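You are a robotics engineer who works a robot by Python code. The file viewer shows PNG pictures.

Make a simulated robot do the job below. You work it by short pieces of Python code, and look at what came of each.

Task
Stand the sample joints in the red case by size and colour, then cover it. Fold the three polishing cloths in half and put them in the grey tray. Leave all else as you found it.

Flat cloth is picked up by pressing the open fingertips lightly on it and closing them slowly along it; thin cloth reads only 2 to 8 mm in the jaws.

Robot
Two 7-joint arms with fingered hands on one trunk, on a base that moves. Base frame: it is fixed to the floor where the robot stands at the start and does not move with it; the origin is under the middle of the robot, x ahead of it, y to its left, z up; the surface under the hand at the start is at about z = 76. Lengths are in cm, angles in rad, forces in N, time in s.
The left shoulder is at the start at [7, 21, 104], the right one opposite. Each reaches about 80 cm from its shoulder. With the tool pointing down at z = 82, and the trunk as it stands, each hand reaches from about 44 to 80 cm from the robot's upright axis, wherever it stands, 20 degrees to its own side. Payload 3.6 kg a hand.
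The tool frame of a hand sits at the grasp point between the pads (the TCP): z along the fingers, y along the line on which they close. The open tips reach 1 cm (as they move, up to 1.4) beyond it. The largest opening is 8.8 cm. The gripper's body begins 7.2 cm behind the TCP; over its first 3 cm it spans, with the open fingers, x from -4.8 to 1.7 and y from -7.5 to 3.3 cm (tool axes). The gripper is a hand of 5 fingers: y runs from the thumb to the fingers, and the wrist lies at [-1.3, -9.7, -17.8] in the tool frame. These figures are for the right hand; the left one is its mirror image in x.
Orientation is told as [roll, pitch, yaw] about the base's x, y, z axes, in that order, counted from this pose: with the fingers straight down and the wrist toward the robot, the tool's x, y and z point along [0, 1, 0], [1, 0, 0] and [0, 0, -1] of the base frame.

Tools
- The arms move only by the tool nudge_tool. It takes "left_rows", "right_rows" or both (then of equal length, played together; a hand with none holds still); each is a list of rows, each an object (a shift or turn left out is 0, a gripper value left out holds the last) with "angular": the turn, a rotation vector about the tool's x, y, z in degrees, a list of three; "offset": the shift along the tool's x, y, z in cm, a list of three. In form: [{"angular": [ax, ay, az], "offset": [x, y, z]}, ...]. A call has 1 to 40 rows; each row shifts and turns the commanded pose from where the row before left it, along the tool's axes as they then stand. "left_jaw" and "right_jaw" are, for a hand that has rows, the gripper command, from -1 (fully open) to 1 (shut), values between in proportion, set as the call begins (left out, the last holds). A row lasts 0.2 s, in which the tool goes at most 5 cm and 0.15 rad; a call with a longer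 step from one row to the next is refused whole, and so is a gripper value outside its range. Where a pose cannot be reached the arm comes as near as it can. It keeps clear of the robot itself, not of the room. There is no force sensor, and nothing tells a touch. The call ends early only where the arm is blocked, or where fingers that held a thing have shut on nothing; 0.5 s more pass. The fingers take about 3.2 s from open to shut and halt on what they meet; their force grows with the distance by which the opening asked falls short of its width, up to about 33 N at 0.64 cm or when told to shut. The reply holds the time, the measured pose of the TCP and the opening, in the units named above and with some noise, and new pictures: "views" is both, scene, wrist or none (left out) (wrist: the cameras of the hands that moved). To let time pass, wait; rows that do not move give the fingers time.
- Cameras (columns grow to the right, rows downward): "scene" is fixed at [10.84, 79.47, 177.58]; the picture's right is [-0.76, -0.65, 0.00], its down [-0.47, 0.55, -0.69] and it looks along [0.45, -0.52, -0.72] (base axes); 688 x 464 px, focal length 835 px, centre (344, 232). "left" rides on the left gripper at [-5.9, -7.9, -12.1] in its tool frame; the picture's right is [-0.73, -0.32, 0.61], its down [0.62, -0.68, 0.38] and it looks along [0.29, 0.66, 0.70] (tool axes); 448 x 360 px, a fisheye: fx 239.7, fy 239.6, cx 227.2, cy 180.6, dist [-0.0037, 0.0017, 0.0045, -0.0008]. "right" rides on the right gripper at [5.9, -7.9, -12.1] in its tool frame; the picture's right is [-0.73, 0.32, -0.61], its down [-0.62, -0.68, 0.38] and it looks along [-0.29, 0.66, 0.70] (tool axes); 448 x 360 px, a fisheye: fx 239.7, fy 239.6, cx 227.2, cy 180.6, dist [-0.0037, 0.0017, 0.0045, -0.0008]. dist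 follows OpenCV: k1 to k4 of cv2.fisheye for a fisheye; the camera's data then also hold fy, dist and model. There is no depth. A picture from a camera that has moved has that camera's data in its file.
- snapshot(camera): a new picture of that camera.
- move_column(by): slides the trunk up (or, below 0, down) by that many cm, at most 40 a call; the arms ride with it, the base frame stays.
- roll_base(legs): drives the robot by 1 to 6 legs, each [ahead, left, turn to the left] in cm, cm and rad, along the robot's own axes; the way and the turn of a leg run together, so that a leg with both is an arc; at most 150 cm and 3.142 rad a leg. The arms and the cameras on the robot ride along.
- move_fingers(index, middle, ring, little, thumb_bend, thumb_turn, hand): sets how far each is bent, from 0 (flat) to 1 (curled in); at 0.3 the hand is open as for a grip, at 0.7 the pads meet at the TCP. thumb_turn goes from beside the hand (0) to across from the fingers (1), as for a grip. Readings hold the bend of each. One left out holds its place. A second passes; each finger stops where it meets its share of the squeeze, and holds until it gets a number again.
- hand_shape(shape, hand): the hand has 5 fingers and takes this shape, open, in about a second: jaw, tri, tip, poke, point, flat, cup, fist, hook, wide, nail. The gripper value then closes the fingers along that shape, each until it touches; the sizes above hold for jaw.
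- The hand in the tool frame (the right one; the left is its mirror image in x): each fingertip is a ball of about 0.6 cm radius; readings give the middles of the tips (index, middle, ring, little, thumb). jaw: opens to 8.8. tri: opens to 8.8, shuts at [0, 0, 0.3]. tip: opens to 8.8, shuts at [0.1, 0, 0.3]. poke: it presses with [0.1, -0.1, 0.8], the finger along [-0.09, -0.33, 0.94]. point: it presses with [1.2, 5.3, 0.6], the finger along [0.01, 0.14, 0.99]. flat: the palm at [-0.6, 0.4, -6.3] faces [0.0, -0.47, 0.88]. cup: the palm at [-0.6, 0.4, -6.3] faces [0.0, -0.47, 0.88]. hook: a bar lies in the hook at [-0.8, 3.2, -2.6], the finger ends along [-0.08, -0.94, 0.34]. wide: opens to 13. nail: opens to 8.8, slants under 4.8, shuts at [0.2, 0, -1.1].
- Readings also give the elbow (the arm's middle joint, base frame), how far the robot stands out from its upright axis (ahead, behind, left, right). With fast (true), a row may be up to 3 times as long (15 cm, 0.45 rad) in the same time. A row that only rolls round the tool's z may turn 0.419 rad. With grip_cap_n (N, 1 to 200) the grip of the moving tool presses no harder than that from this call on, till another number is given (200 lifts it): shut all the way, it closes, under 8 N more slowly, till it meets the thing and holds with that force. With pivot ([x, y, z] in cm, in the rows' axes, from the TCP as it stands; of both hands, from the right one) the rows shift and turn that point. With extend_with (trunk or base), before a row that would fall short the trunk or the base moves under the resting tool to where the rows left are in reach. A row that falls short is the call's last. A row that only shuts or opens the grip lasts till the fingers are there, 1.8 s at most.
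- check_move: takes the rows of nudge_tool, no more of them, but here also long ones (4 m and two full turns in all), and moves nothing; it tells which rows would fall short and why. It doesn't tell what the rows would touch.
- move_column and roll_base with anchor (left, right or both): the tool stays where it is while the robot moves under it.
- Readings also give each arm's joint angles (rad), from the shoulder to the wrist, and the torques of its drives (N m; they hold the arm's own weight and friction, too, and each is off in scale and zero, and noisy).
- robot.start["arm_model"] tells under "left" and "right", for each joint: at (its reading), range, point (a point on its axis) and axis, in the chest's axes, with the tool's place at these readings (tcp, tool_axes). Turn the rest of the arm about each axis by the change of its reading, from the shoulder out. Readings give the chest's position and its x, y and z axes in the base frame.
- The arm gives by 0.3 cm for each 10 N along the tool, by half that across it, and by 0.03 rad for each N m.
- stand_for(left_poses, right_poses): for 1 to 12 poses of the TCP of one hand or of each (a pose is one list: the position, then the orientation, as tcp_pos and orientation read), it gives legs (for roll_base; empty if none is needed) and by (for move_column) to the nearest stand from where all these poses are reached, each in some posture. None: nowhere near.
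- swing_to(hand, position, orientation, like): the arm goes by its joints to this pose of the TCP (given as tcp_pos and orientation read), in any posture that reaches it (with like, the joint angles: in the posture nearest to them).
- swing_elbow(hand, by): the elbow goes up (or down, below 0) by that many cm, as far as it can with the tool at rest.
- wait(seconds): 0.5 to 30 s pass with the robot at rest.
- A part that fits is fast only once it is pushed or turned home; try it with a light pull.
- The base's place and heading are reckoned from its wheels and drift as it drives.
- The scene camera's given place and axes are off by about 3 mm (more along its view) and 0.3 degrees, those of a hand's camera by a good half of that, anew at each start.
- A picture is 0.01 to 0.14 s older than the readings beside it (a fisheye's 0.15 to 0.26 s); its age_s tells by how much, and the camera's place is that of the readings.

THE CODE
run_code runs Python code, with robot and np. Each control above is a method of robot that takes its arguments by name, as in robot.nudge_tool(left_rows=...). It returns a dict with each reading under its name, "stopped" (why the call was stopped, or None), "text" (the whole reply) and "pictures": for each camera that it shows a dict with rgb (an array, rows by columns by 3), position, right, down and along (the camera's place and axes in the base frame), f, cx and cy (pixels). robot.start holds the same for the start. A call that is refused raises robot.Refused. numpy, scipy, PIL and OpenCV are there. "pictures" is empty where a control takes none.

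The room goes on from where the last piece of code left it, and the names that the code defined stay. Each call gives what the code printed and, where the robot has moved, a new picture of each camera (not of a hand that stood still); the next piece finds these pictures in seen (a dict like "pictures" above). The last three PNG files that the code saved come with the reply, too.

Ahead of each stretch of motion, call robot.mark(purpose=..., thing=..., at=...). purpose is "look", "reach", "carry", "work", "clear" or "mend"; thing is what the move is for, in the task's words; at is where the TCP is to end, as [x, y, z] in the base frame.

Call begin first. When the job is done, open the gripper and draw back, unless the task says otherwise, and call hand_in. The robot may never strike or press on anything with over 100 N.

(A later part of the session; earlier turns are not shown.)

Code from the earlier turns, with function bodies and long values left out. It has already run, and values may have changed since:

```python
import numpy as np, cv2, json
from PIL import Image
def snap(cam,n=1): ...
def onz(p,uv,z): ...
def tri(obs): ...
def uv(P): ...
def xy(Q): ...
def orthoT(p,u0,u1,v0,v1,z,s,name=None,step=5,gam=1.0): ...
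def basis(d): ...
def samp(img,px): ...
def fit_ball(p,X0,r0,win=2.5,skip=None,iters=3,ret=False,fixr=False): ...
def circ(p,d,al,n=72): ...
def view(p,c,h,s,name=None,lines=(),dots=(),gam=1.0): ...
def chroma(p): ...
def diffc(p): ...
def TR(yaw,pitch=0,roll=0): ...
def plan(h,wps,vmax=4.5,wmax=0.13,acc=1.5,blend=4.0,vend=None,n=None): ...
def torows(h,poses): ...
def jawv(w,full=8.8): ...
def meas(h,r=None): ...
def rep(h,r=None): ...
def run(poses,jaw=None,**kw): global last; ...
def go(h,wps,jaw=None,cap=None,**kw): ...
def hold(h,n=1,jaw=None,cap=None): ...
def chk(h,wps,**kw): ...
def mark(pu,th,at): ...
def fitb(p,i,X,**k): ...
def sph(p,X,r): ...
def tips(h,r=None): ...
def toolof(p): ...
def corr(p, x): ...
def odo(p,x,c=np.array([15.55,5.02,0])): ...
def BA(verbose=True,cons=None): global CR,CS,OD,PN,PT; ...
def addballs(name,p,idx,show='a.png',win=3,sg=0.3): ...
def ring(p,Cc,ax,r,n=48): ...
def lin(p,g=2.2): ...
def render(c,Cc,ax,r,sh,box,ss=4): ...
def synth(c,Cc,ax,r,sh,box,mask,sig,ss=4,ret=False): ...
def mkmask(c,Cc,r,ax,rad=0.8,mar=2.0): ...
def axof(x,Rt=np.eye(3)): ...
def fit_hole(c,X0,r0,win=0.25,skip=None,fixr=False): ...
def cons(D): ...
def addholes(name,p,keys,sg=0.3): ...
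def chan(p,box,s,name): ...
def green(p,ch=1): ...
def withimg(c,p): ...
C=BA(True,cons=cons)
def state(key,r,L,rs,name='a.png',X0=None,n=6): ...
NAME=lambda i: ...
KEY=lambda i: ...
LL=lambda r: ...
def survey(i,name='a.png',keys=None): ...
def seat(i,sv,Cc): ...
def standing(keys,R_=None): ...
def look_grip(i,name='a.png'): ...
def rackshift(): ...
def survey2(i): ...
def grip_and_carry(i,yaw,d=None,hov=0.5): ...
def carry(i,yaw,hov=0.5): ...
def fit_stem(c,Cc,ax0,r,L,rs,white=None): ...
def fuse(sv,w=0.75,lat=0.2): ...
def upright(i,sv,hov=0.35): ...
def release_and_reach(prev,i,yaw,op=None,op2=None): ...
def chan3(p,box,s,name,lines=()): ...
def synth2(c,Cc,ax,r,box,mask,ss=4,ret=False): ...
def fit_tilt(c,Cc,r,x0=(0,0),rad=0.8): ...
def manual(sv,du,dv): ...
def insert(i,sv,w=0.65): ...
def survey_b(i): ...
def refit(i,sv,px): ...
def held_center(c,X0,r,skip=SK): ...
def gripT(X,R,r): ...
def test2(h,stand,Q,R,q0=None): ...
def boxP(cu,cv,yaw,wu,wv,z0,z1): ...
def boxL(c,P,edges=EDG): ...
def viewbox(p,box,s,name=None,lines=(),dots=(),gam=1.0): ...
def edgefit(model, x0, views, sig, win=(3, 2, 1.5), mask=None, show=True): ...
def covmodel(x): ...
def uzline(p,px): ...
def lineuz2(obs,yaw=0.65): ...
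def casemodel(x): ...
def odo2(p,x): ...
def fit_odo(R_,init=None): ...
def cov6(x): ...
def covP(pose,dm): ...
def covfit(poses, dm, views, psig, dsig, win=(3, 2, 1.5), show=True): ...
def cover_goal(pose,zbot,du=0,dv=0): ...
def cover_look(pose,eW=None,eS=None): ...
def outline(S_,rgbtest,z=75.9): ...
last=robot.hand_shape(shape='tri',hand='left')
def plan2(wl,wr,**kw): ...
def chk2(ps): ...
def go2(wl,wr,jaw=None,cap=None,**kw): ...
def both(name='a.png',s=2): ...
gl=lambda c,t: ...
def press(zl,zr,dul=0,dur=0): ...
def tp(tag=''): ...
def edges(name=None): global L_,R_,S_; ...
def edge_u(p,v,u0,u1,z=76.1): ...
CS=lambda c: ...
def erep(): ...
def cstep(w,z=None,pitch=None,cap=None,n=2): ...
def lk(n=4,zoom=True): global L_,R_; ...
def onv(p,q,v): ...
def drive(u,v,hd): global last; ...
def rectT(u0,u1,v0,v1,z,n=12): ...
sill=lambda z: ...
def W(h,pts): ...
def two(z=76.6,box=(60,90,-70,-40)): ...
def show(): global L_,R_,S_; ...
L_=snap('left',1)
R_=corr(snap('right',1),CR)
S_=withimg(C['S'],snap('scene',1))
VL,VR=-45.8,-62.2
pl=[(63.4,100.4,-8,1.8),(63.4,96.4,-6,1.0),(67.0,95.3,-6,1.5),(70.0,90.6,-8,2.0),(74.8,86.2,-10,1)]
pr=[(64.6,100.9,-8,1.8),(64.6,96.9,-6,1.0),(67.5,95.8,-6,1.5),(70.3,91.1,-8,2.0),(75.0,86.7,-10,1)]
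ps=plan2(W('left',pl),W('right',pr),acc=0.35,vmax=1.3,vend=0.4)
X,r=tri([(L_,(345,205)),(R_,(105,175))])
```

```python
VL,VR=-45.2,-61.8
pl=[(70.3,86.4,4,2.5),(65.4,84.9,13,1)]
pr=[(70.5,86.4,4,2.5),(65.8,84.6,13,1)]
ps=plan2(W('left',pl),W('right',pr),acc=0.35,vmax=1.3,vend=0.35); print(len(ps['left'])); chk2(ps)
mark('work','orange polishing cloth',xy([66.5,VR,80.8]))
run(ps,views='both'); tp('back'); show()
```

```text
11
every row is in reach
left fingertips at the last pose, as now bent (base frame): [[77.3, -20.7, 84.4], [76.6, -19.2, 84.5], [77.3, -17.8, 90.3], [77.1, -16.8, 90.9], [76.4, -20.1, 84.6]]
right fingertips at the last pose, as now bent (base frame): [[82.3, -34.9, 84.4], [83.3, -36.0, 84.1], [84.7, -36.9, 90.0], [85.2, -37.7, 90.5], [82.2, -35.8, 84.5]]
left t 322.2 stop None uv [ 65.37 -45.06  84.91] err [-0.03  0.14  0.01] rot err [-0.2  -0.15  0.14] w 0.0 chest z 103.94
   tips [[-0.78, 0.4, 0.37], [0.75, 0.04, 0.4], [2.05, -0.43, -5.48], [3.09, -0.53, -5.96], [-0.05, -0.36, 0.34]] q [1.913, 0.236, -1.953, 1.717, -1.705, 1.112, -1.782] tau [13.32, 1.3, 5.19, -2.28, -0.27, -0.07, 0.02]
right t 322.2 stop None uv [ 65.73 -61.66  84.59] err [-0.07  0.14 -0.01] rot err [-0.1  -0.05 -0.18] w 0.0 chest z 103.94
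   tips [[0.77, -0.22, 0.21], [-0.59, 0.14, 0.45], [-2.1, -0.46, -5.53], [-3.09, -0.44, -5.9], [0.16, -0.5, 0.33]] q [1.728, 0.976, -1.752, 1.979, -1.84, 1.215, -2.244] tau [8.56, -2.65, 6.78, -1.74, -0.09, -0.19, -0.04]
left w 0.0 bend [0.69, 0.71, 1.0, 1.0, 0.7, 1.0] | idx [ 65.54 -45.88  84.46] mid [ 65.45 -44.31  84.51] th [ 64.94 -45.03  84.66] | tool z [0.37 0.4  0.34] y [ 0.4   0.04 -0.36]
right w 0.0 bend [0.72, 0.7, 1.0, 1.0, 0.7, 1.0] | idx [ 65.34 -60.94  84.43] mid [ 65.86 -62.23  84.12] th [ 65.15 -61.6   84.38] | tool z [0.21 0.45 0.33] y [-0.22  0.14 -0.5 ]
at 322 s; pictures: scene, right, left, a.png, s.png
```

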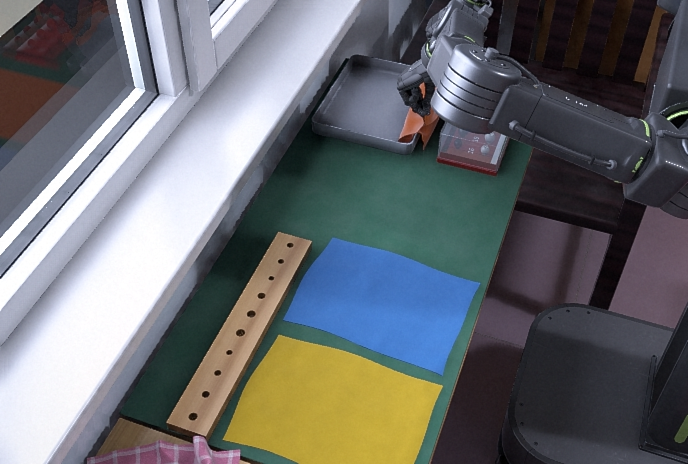

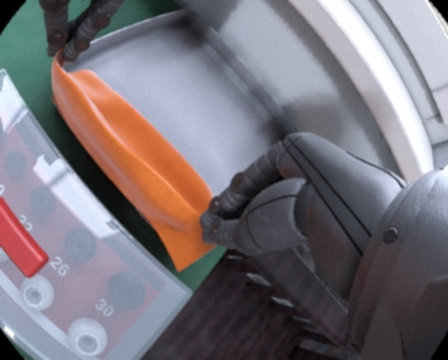

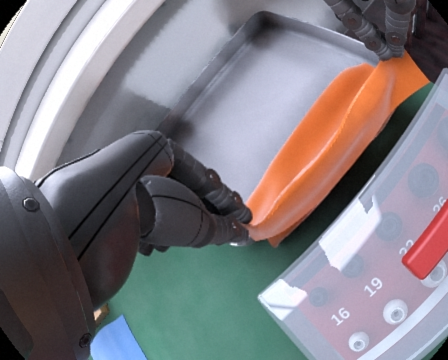

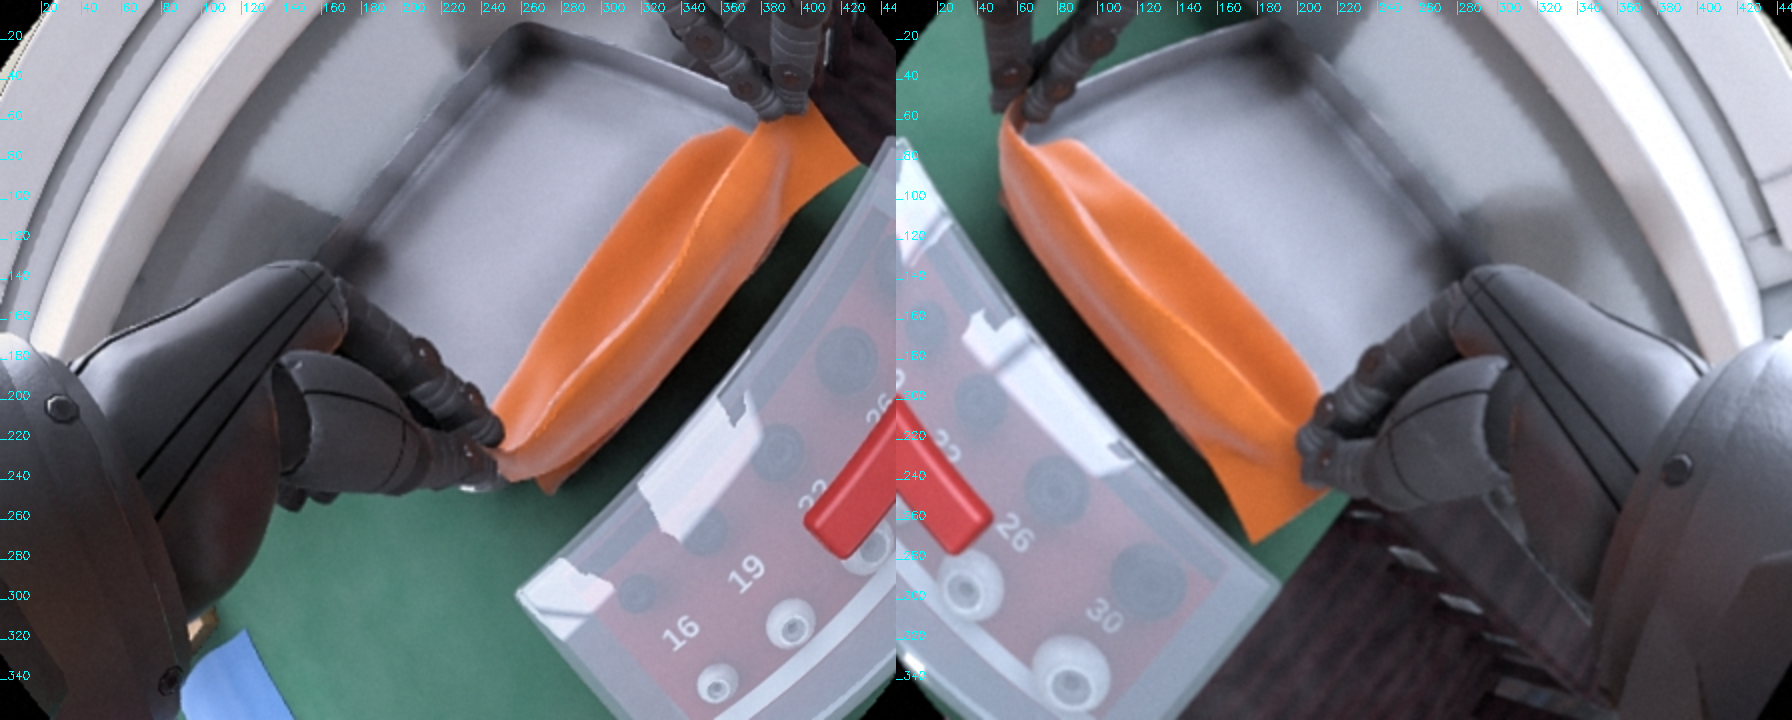

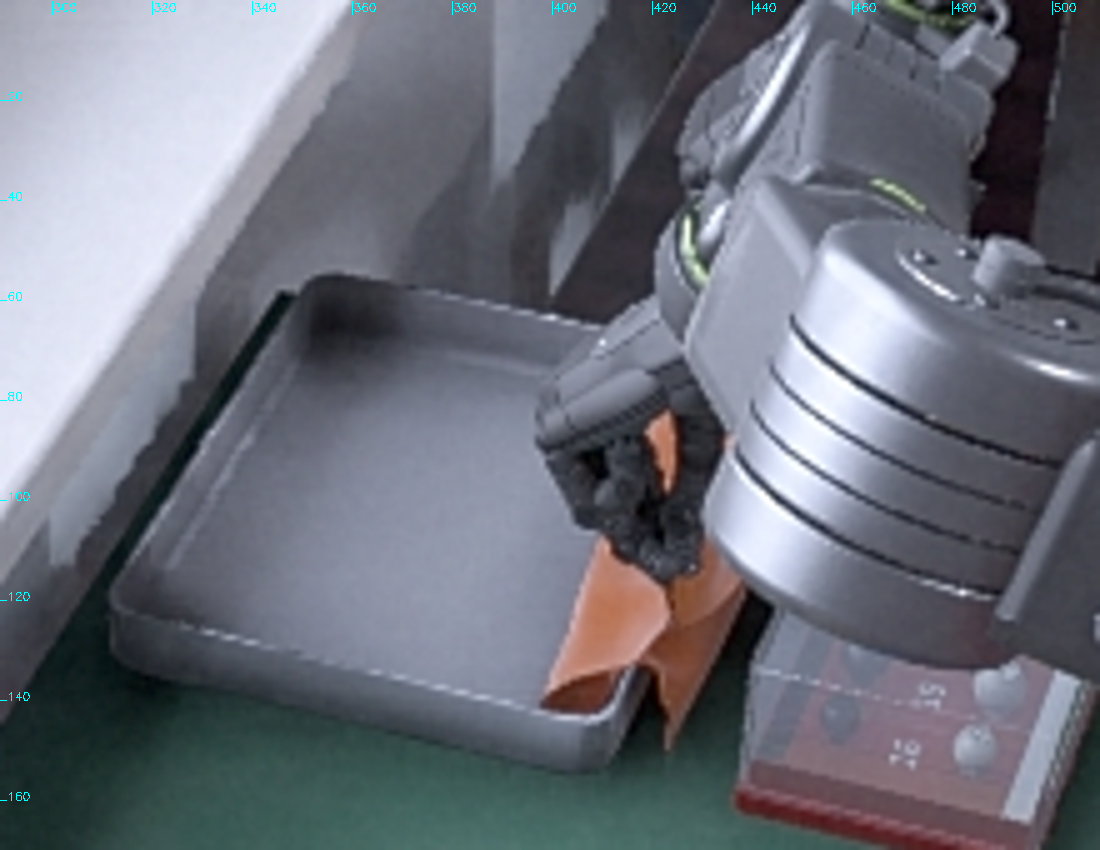

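```python
pl=[(65.6,83.2,10,0.8),(68.3,82.1,-3,1)]
pr=[(65.9,83.0,10,0.8),(68.4,81.9,-3,1)]
ps=plan2(W('left',pl),W('right',pr),acc=0.3,vmax=0.9,vend=0.3); print(len(ps['left']))
run(ps,views='both'); tp('feed'); show(); print(uv(onz(S_,(398,141),76.8)))
```

```text
8
left t 324.3 stop None uv [ 68.24 -45.06  82.13] err [-0.06  0.14  0.03] rot err [-0.26  0.15  0.07] w 0.0 chest z 103.91
   tips [[-0.78, 0.4, 0.37], [0.75, 0.04, 0.4], [2.05, -0.43, -5.48], [3.09, -0.53, -5.96], [-0.05, -0.36, 0.34]] q [1.888, 0.229, -2.068, 1.813, -2.143, 1.026, -1.463] tau [14.05, 1.44, 4.84, -1.48, -0.48, 0.09, 0.11]
right t 324.3 stop None uv [ 68.37 -61.64  81.91] err [-0.03  0.16  0.01] rot err [-0.09 -0.29 -0.1 ] w 0.0 chest z 103.91
   tips [[0.77, -0.22, 0.21], [-0.59, 0.14, 0.45], [-2.1, -0.46, -5.53], [-3.09, -0.44, -5.9], [0.13, -0.66, 0.39]] q [1.632, 1.04, -1.799, 2.07, -2.257, 1.0, -2.04] tau [7.66, -0.39, 6.59, -0.42, -0.42, -0.27, 0.03]
left w 0.0 bend [0.69, 0.71, 1.0, 1.0, 0.7, 1.0] | idx [ 68.52 -45.9   81.78] mid [ 68.43 -44.33  81.73] th [ 67.9  -45.05  81.77] | tool z [0.37 0.4  0.34] y [ 0.4   0.04 -0.36]
right w 0.0 bend [0.72, 0.7, 1.0, 1.0, 0.7, 1.0] | idx [ 68.03 -60.92  81.68] mid [ 68.63 -62.2   81.47] th [ 67.72 -61.62  81.48] | tool z [0.21 0.45 0.39] y [-0.22  0.14 -0.66]
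[ 69.85 -44.32  76.8 ]
at 324 s; pictures: scene, right, left, a.png, s.png
```

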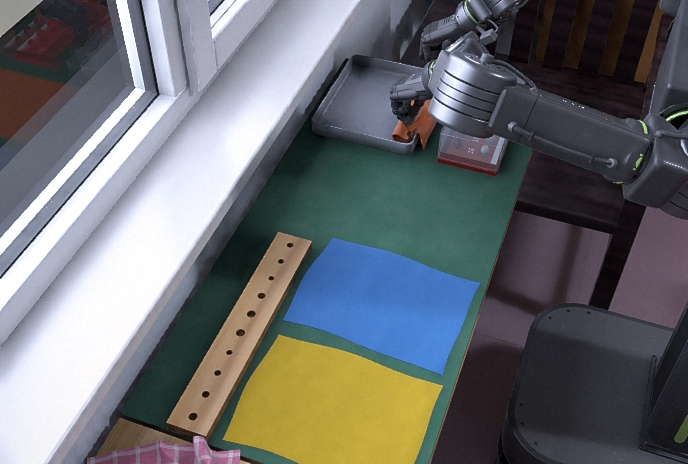

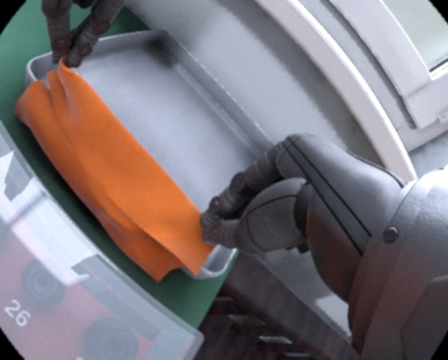

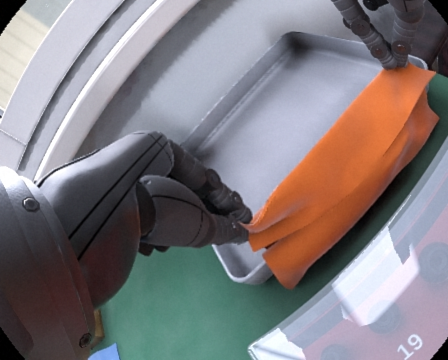

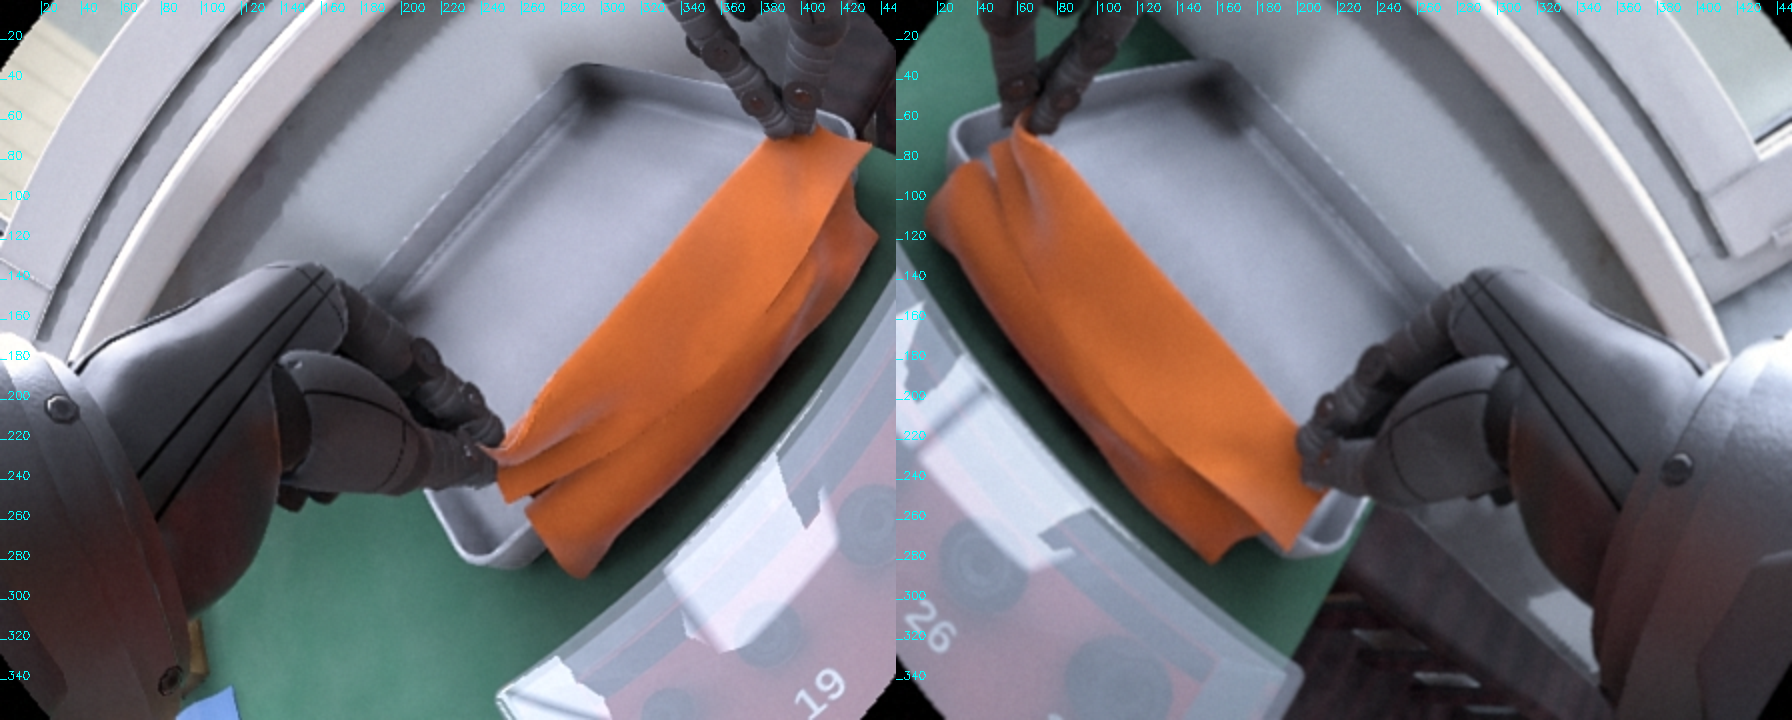

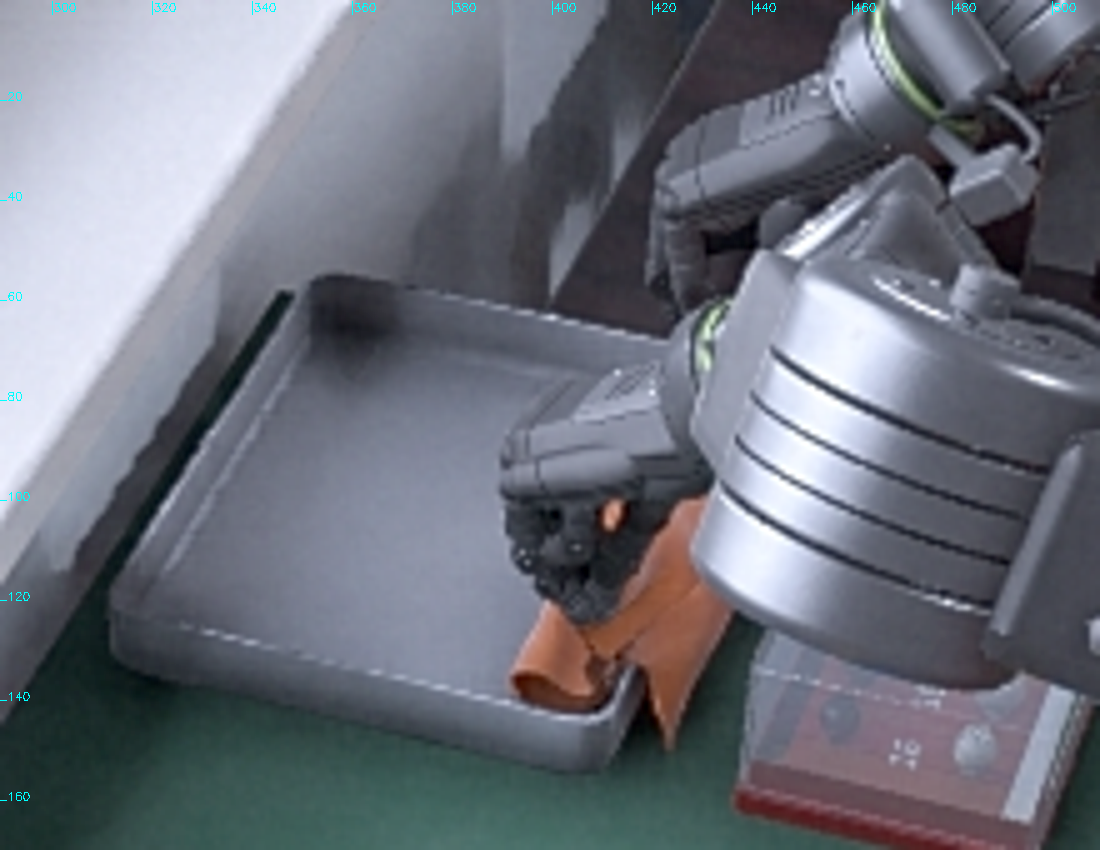

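```python
VL,VR=-45.45,-61.95
pl=[(69.5,92,-5,4.0),(75.5,100.4,-12,3.0),(80.3,100.2,-15,1)]
pr=[(69.7,92.3,-5,4.0),(76.0,100.9,-12,3.0),(80.9,100.7,-15,1)]
ps=plan2(W('left',pl),W('right',pr),acc=0.4,vmax=1.8,vend=0.25); print(len(ps['left'])); chk2(ps)
# window frame distance, from the scene picture
for q in [(158,95),(100,160),(40,228)]: print(uv(onz(S_,q,92.0)))
```

```text
20
every row is in reach
left fingertips at the last pose, as now bent (base frame): [[91.5, -15.8, 100.0], [90.9, -14.3, 99.9], [88.7, -13.3, 105.5], [88.3, -12.4, 105.9], [90.6, -15.2, 99.8]]
right fingertips at the last pose, as now bent (base frame): [[96.6, -29.8, 100.5], [97.7, -30.8, 100.3], [96.5, -33.2, 105.9], [96.9, -34.1, 106.3], [96.5, -30.6, 100.2]]
[106.33 -23.73  92.  ]
[106.46  -6.03  92.  ]
[106.49   9.62  92.  ]
at 324 s; pictures: scene
```

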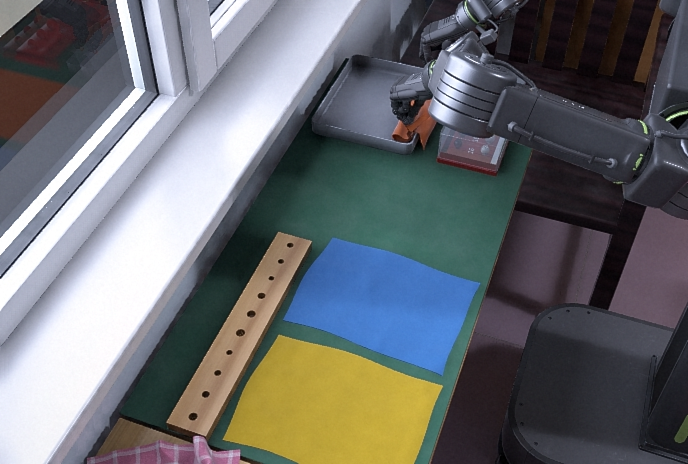

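```python
mark('mend','orange polishing cloth',xy([80.9,VR,100.7]))
run(ps,views='both'); tp('hang far')
robot.wait(seconds=0.5) if False else None
L_=snap('left',1); R_=corr(snap('right',1),CR); S_=withimg(C['S'],snap('scene',1))
Image.fromarray(np.hstack([viewbox(L_,(0,0,448,360),2),viewbox(R_,(0,0,448,360),2)])).save('a.png')
viewbox(S_,(290,0,510,170),5,'s.png',gam=0.8);
```

```text
left t 328.6 stop None uv [ 80.29 -45.28 100.27] err [-0.01  0.17  0.07] rot err [ 0.11  0.01 -0.06] w 0.0 chest z 103.87
   tips [[-0.78, 0.4, 0.37], [0.75, 0.04, 0.4], [2.05, -0.43, -5.48], [3.09, -0.53, -5.96], [-0.05, -0.36, 0.34]] q [2.058, 0.192, -1.922, 1.372, -1.892, 0.958, -1.932] tau [14.28, 1.07, 4.57, -3.07, -0.54, -0.26, 0.07]
right t 328.6 stop None uv [ 80.84 -61.76 100.74] err [-0.06  0.19  0.04] rot err [ 0.06 -0.11  0.19] w 0.0 chest z 103.87
   tips [[0.75, -0.09, 0.18], [-0.69, 0.03, 0.42], [-2.1, -0.46, -5.53], [-3.09, -0.44, -5.9], [0.09, -0.61, 0.25]] q [1.864, 0.834, -1.62, 1.597, -1.934, 0.995, -2.414] tau [10.41, -2.57, 7.53, -1.68, -0.42, -0.61, -0.02]
left w 0.0 bend [0.69, 0.71, 1.0, 1.0, 0.7, 1.0] | idx [ 80.63 -46.14 100.01] mid [ 80.57 -44.57  99.9 ] th [ 80.03 -45.29  99.85] | tool z [0.37 0.4  0.34] y [ 0.4   0.04 -0.36]
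right w 0.0 bend [0.72, 0.71, 1.0, 1.0, 0.7, 1.0] | idx [ 80.67 -61.03 100.54] mid [ 81.1  -62.42 100.34] th [ 80.31 -61.77 100.34] | tool z [0.18 0.42 0.25] y [-0.09  0.03 -0.61]
at 330 s; pictures: scene, right, left, a.png, s.png
```

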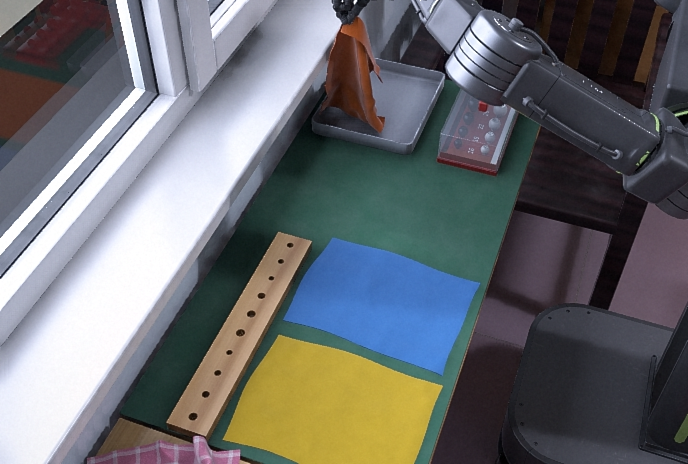

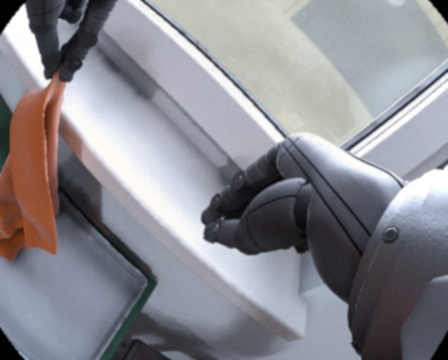

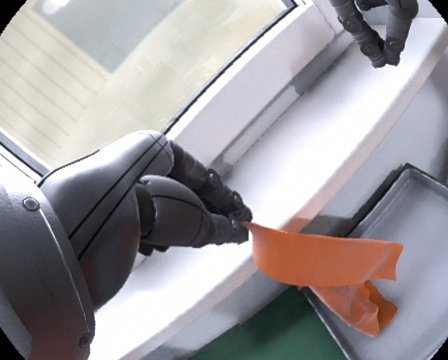

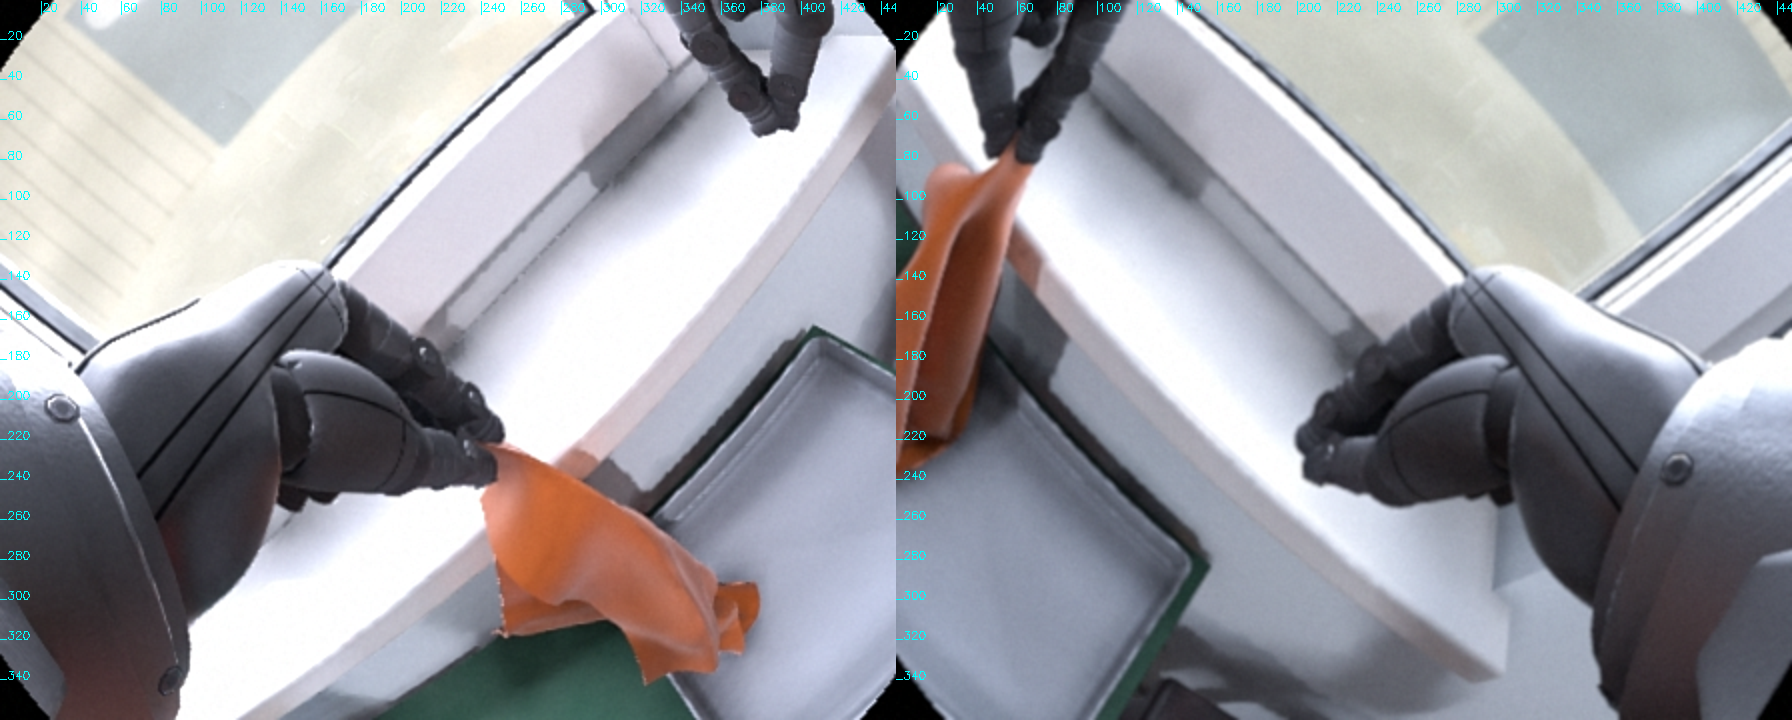

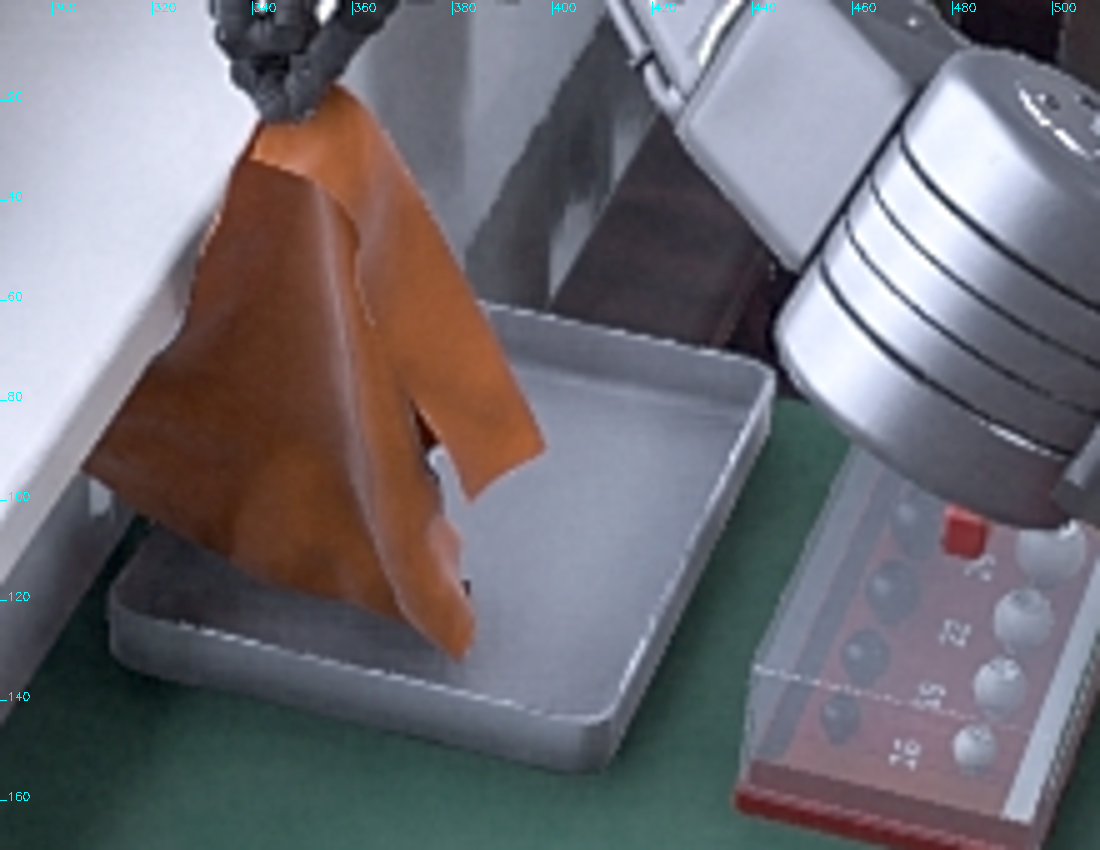

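```python
L_=snap('left',2); R_=corr(snap('right',2),CR); S_=withimg(C['S'],snap('scene',2))
Image.fromarray(np.hstack([viewbox(L_,(0,0,448,360),2),viewbox(R_,(0,0,448,360),2)])).save('a.png')
viewbox(S_,(290,0,450,170),6,'s.png',gam=0.8);
```

```text
at 334 s; pictures: a.png, s.png
```

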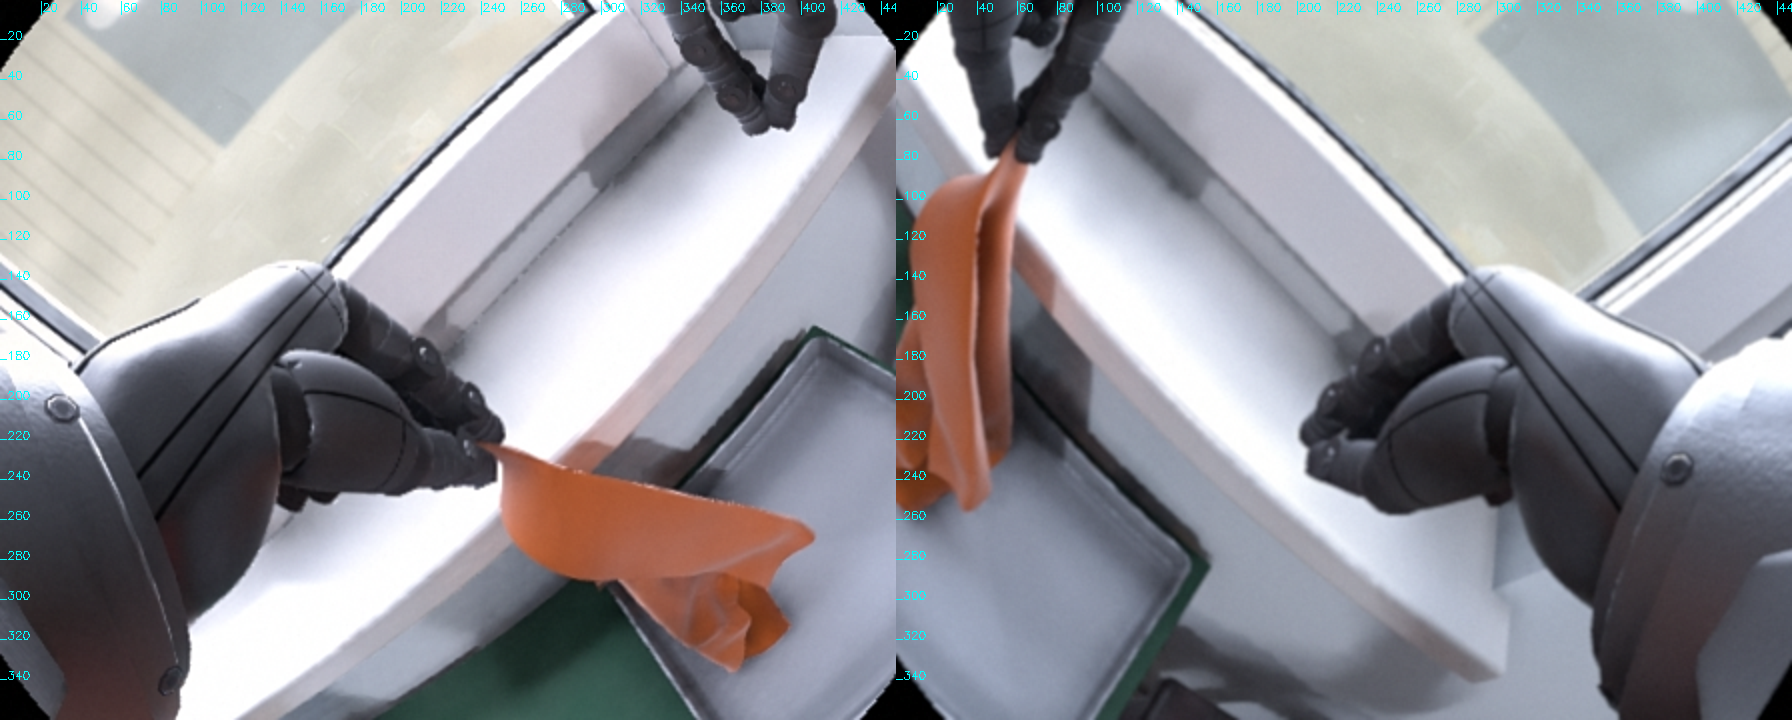

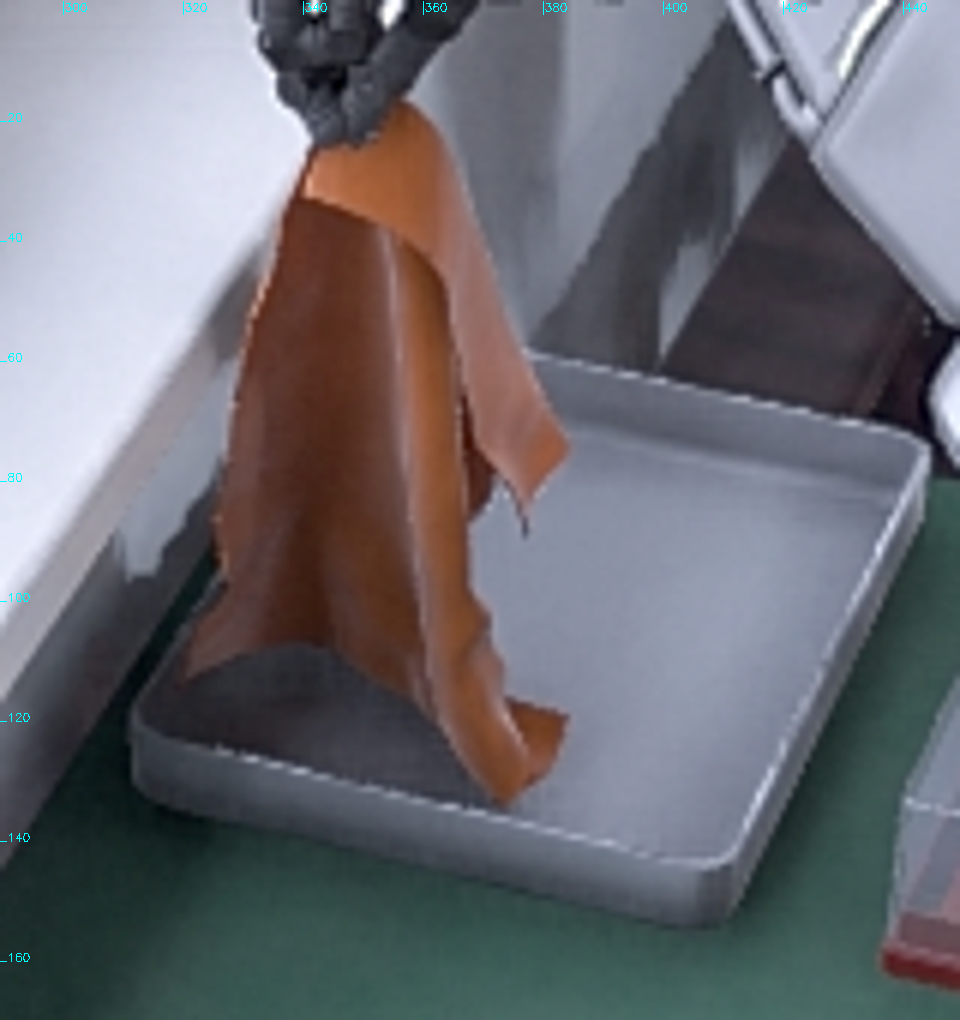

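```python
wl=[(xy([77,-44.8,104.5]),TR(-10,-15),3.0),(xy([71.5,-43.5,105.8]),TR(-10,-15))]
wr=[(xy([76,-63,100]),TR(10,-10,15),3.0),(xy([70,-62,93]),TR(5,0,55))]
ps=plan2(wl,wr,acc=0.5,vmax=3.5,vend=0.4); print(len(ps['left'])); chk2(ps)
st=(15.6,-42,20); q=last['right_joint angles']
for P_,R_x in [([76,-63,100],TR(10,-10,15)),([70,-62,93],TR(5,0,55)),([70,-48,88],TR(5,0,55)),([70,-48,88],TR(-25,0,55)),([70,-48,88],TR(35,0,55)),([70,-48,88],TR(5,0,80)),([70,-48,88],TR(-40,0,80))]:
    r=test2('right',st,P_,R_x,q); print(P_,r); q=r[0]
print({k:[j['range'] for j in v['joints']] if 'joints' in v else v.keys() for k,v in robot.start['arm_model'].items() if isinstance(v,dict)})
```

```text
16
every row is in reach
left fingertips at the last pose, as now bent (base frame): [[82.6, -17.0, 105.6], [81.9, -15.5, 105.5], [79.8, -14.5, 111.1], [79.4, -13.6, 111.5], [81.7, -16.3, 105.4]]
right fingertips at the last pose, as now bent (base frame): [[86.9, -33.5, 93.4], [87.0, -34.4, 92.2], [88.7, -39.3, 94.2], [89.0, -40.2, 93.7], [86.4, -34.2, 93.0]]
[76, -63, 100] (array([ 1.84,  0.99, -1.6 ,  1.67, -1.64,  0.93, -2.49]), np.float64(2.410266608044825e-06), np.float64(0.48595382235493145))
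[70, -62, 93] (array([ 1.28,  1.21, -1.28,  1.79, -1.1 ,  0.63, -2.61]), np.float64(0.00012241919863255907), np.float64(0.39051673491801164))
[70, -48, 88] (array([ 1.32,  0.93, -1.47,  1.88, -1.82,  0.43, -1.88]), np.float64(1.0002324311421334e-05), np.float64(0.6284194941947201))
[70, -48, 88] (array([ 1.08,  0.84, -1.25,  2.15, -2.77,  1.02, -0.91]), np.float64(2.4457034063300417e-06), np.float64(0.096586770286188))
[70, -48, 88] (array([ 1.09,  0.68, -1.03,  1.43, -1.09,  1.02, -2.99]), np.float64(8.054467420198528e-05), np.float64(0.014246352016262342))
[70, -48, 88] (array([ 0.68,  0.8 , -0.82,  1.78, -1.31,  0.4 , -2.5 ]), np.float64(0.00020472668683748456), np.float64(0.5063084184819013))
[70, -48, 88] (array([ 0.02, -0.34, -0.08,  2.18, -2.86,  0.84, -2.1 ]), np.float64(4.556040682878332), np.float64(0.0))
{'left': dict_keys(['at', 'range', 'point', 'axis', 'slides', 'tcp', 'tool_axes']), 'right': dict_keys(['at', 'range', 'point', 'axis', 'slides', 'tcp', 'tool_axes'])}
at 334 s; pictures: scene
```

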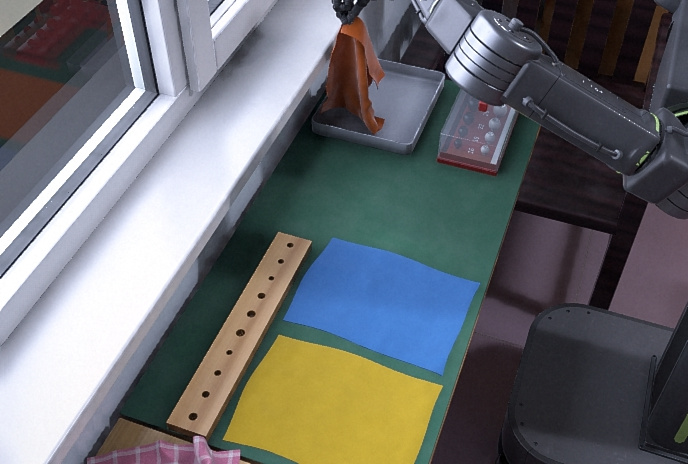

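```python
wr=[(xy([76,-63,100]),TR(10,-10,15),3.0),(xy([69,-58,92]),TR(5,0,55))]
ps=plan2(wl,wr,acc=0.5,vmax=3.5,vend=0.3)
mark('mend','orange polishing cloth',xy([69,-48,88]))
run(ps,{'right':jawv(5.0)}); tp('standby')
def look3(n=1,box=(330,0,510,170)):
    global L_,R_,S_
    L_=snap('left',n); R_=corr(snap('right',n),CR); S_=withimg(C['S'],snap('scene',n))
    Image.fromarray(np.hstack([viewbox(L_,(0,0,448,360),2),viewbox(R_,(0,0,448,360),2)])).save('a.png')
    viewbox(S_,box,6,'s.png',gam=0.8)
look3(2)
```

```text
left t 337.7 stop None uv [ 71.52 -43.34 105.83] err [0.02 0.16 0.03] rot err [ 0.11  0.01 -0.06] w 0.0 chest z 103.92
   tips [[-0.78, 0.4, 0.37], [0.75, 0.04, 0.4], [2.05, -0.43, -5.48], [3.09, -0.53, -5.96], [-0.05, -0.36, 0.34]] q [2.243, 0.353, -1.85, 1.724, -1.834, 1.119, -1.812] tau [12.68, 0.6, 4.89, -3.68, -0.46, -0.07, 0.05]
right t 337.7 stop None uv [ 68.93 -57.89  92.02] err [-0.07  0.11  0.02] rot err [-0.05 -0.15  0.21] w 4.9 chest z 103.92
   tips [[0.77, 3.07, 0.28], [-0.65, 3.06, 0.33], [-2.09, -0.6, -4.59], [-3.02, -0.71, -5.17], [-0.03, -3.21, 0.21]] q [1.449, 1.208, -1.506, 1.904, -1.213, 0.489, -2.445] tau [7.16, -0.11, 7.39, -0.41, 0.27, -0.82, -0.01]
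left w 0.0 bend [0.69, 0.71, 1.0, 1.0, 0.7, 1.0] | idx [ 71.86 -44.19 105.57] mid [ 71.79 -42.62 105.46] th [ 71.26 -43.34 105.41] | tool z [0.37 0.4  0.34] y [ 0.4   0.04 -0.36]
right w 4.9 bend [0.47, 0.47, 0.95, 0.96, 0.49, 1.0] | idx [ 71.92 -56.94  92.49] mid [ 71.99 -57.71  91.3 ] th [ 65.72 -58.02  91.87] | tool z [0.28 0.33 0.21] y [ 3.07  3.06 -3.21]
at 339 s; pictures: scene, right, left, a.png, s.png
```

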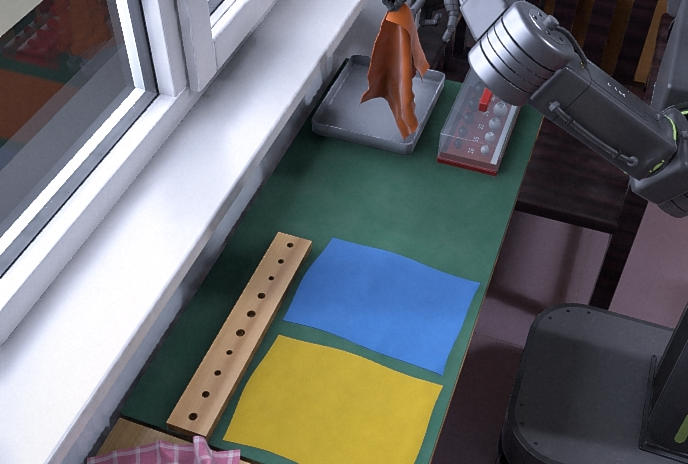

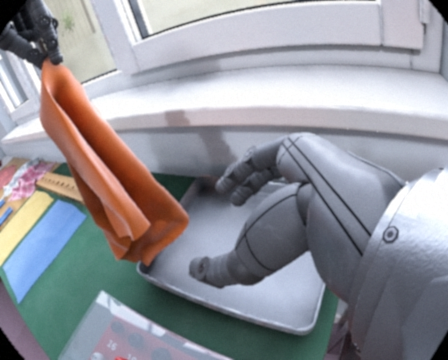

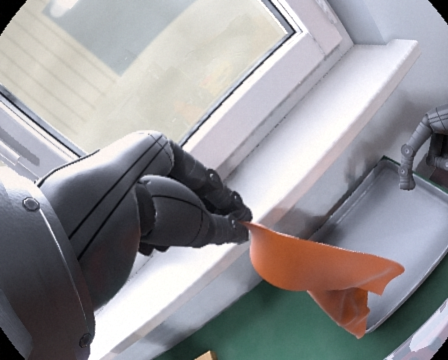

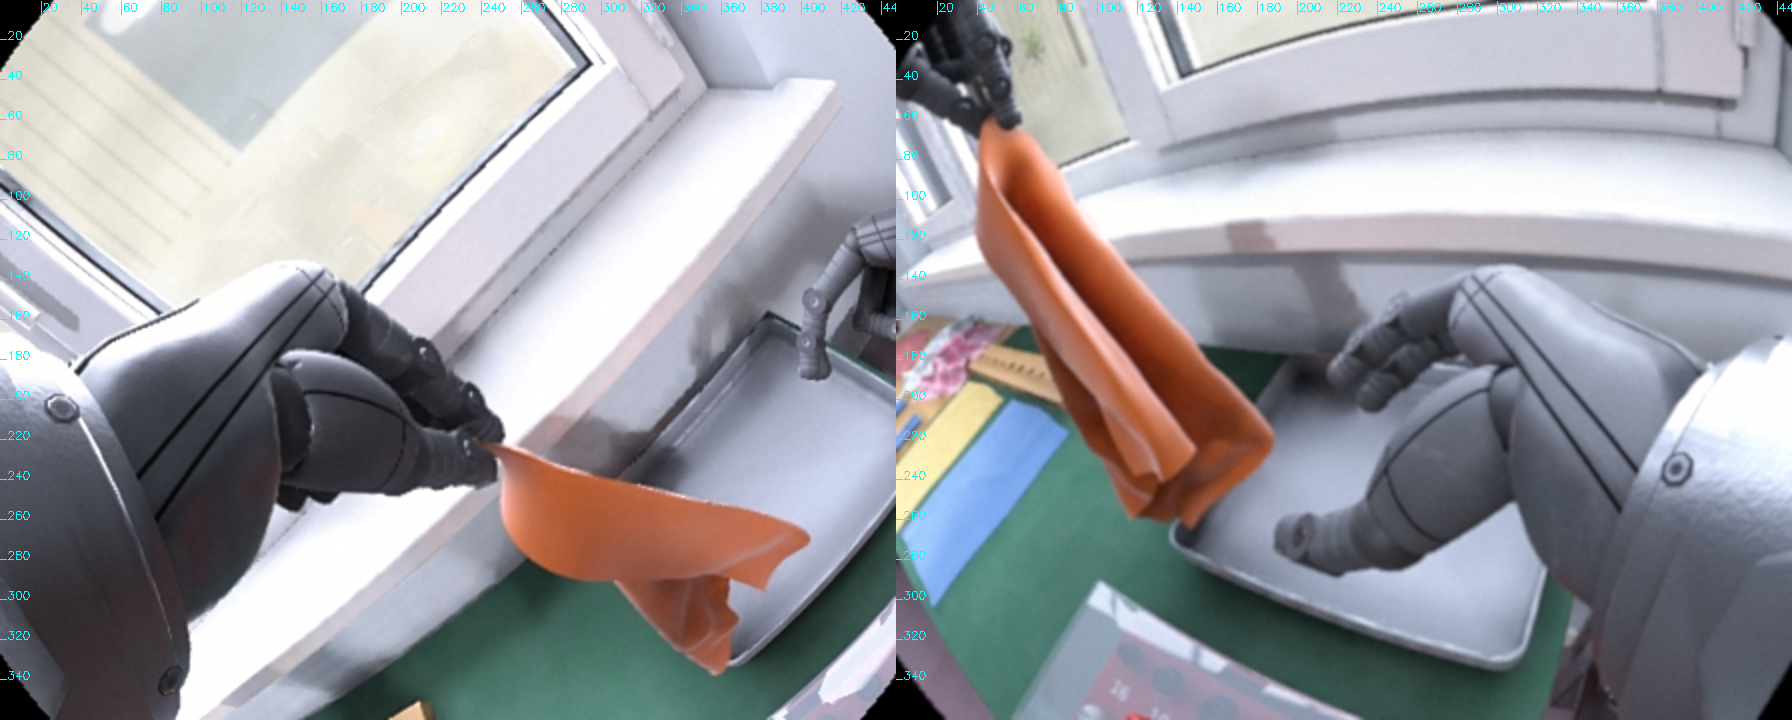

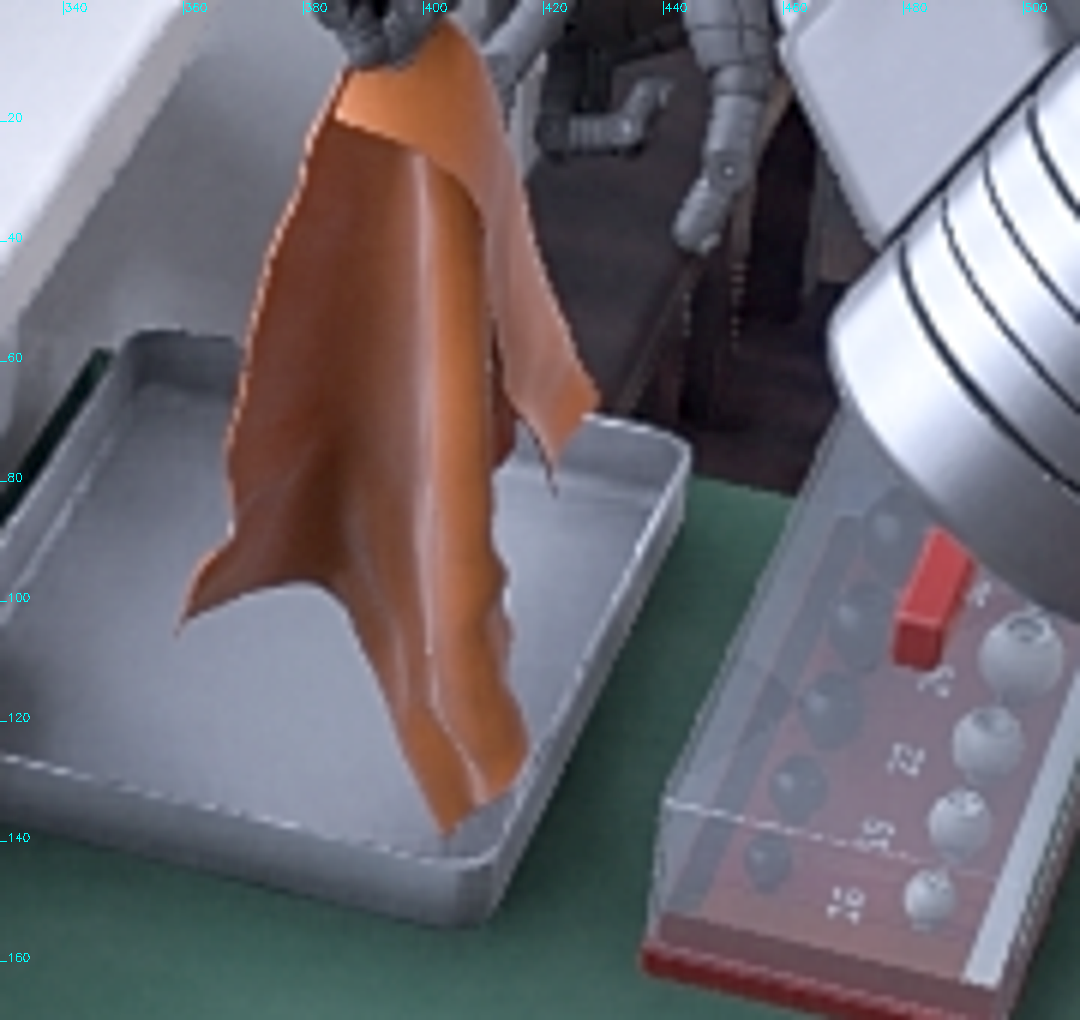

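```python
look3(4)
a=viewbox(R_,(70,150,210,290),7,gam=0.7); b=viewbox(L_,(300,220,440,360),7,gam=0.7)
Image.fromarray(np.hstack([a,b])).save('b.png')
for nm,ql,qr,qs in [('H',(404,269),(148,226),(429,67)),('TR',(383,295),(131,241),(422,82))]:
    X,r=tri([(L_,ql),(R_,qr),(S_,qs)]); print(nm,uv(X),r)
```

```text
H [ 67.25 -50.6   90.06] [array([-1.5, -5.6]), array([-6.7,  9.9]), array([-2.6, -0.7])]
TR [ 67.   -47.49  88.35] [array([ 1.9, -4.7]), array([-3.9, -1. ]), array([-0. ,  2.1])]
at 339 s; pictures: a.png, s.png, b.png
```

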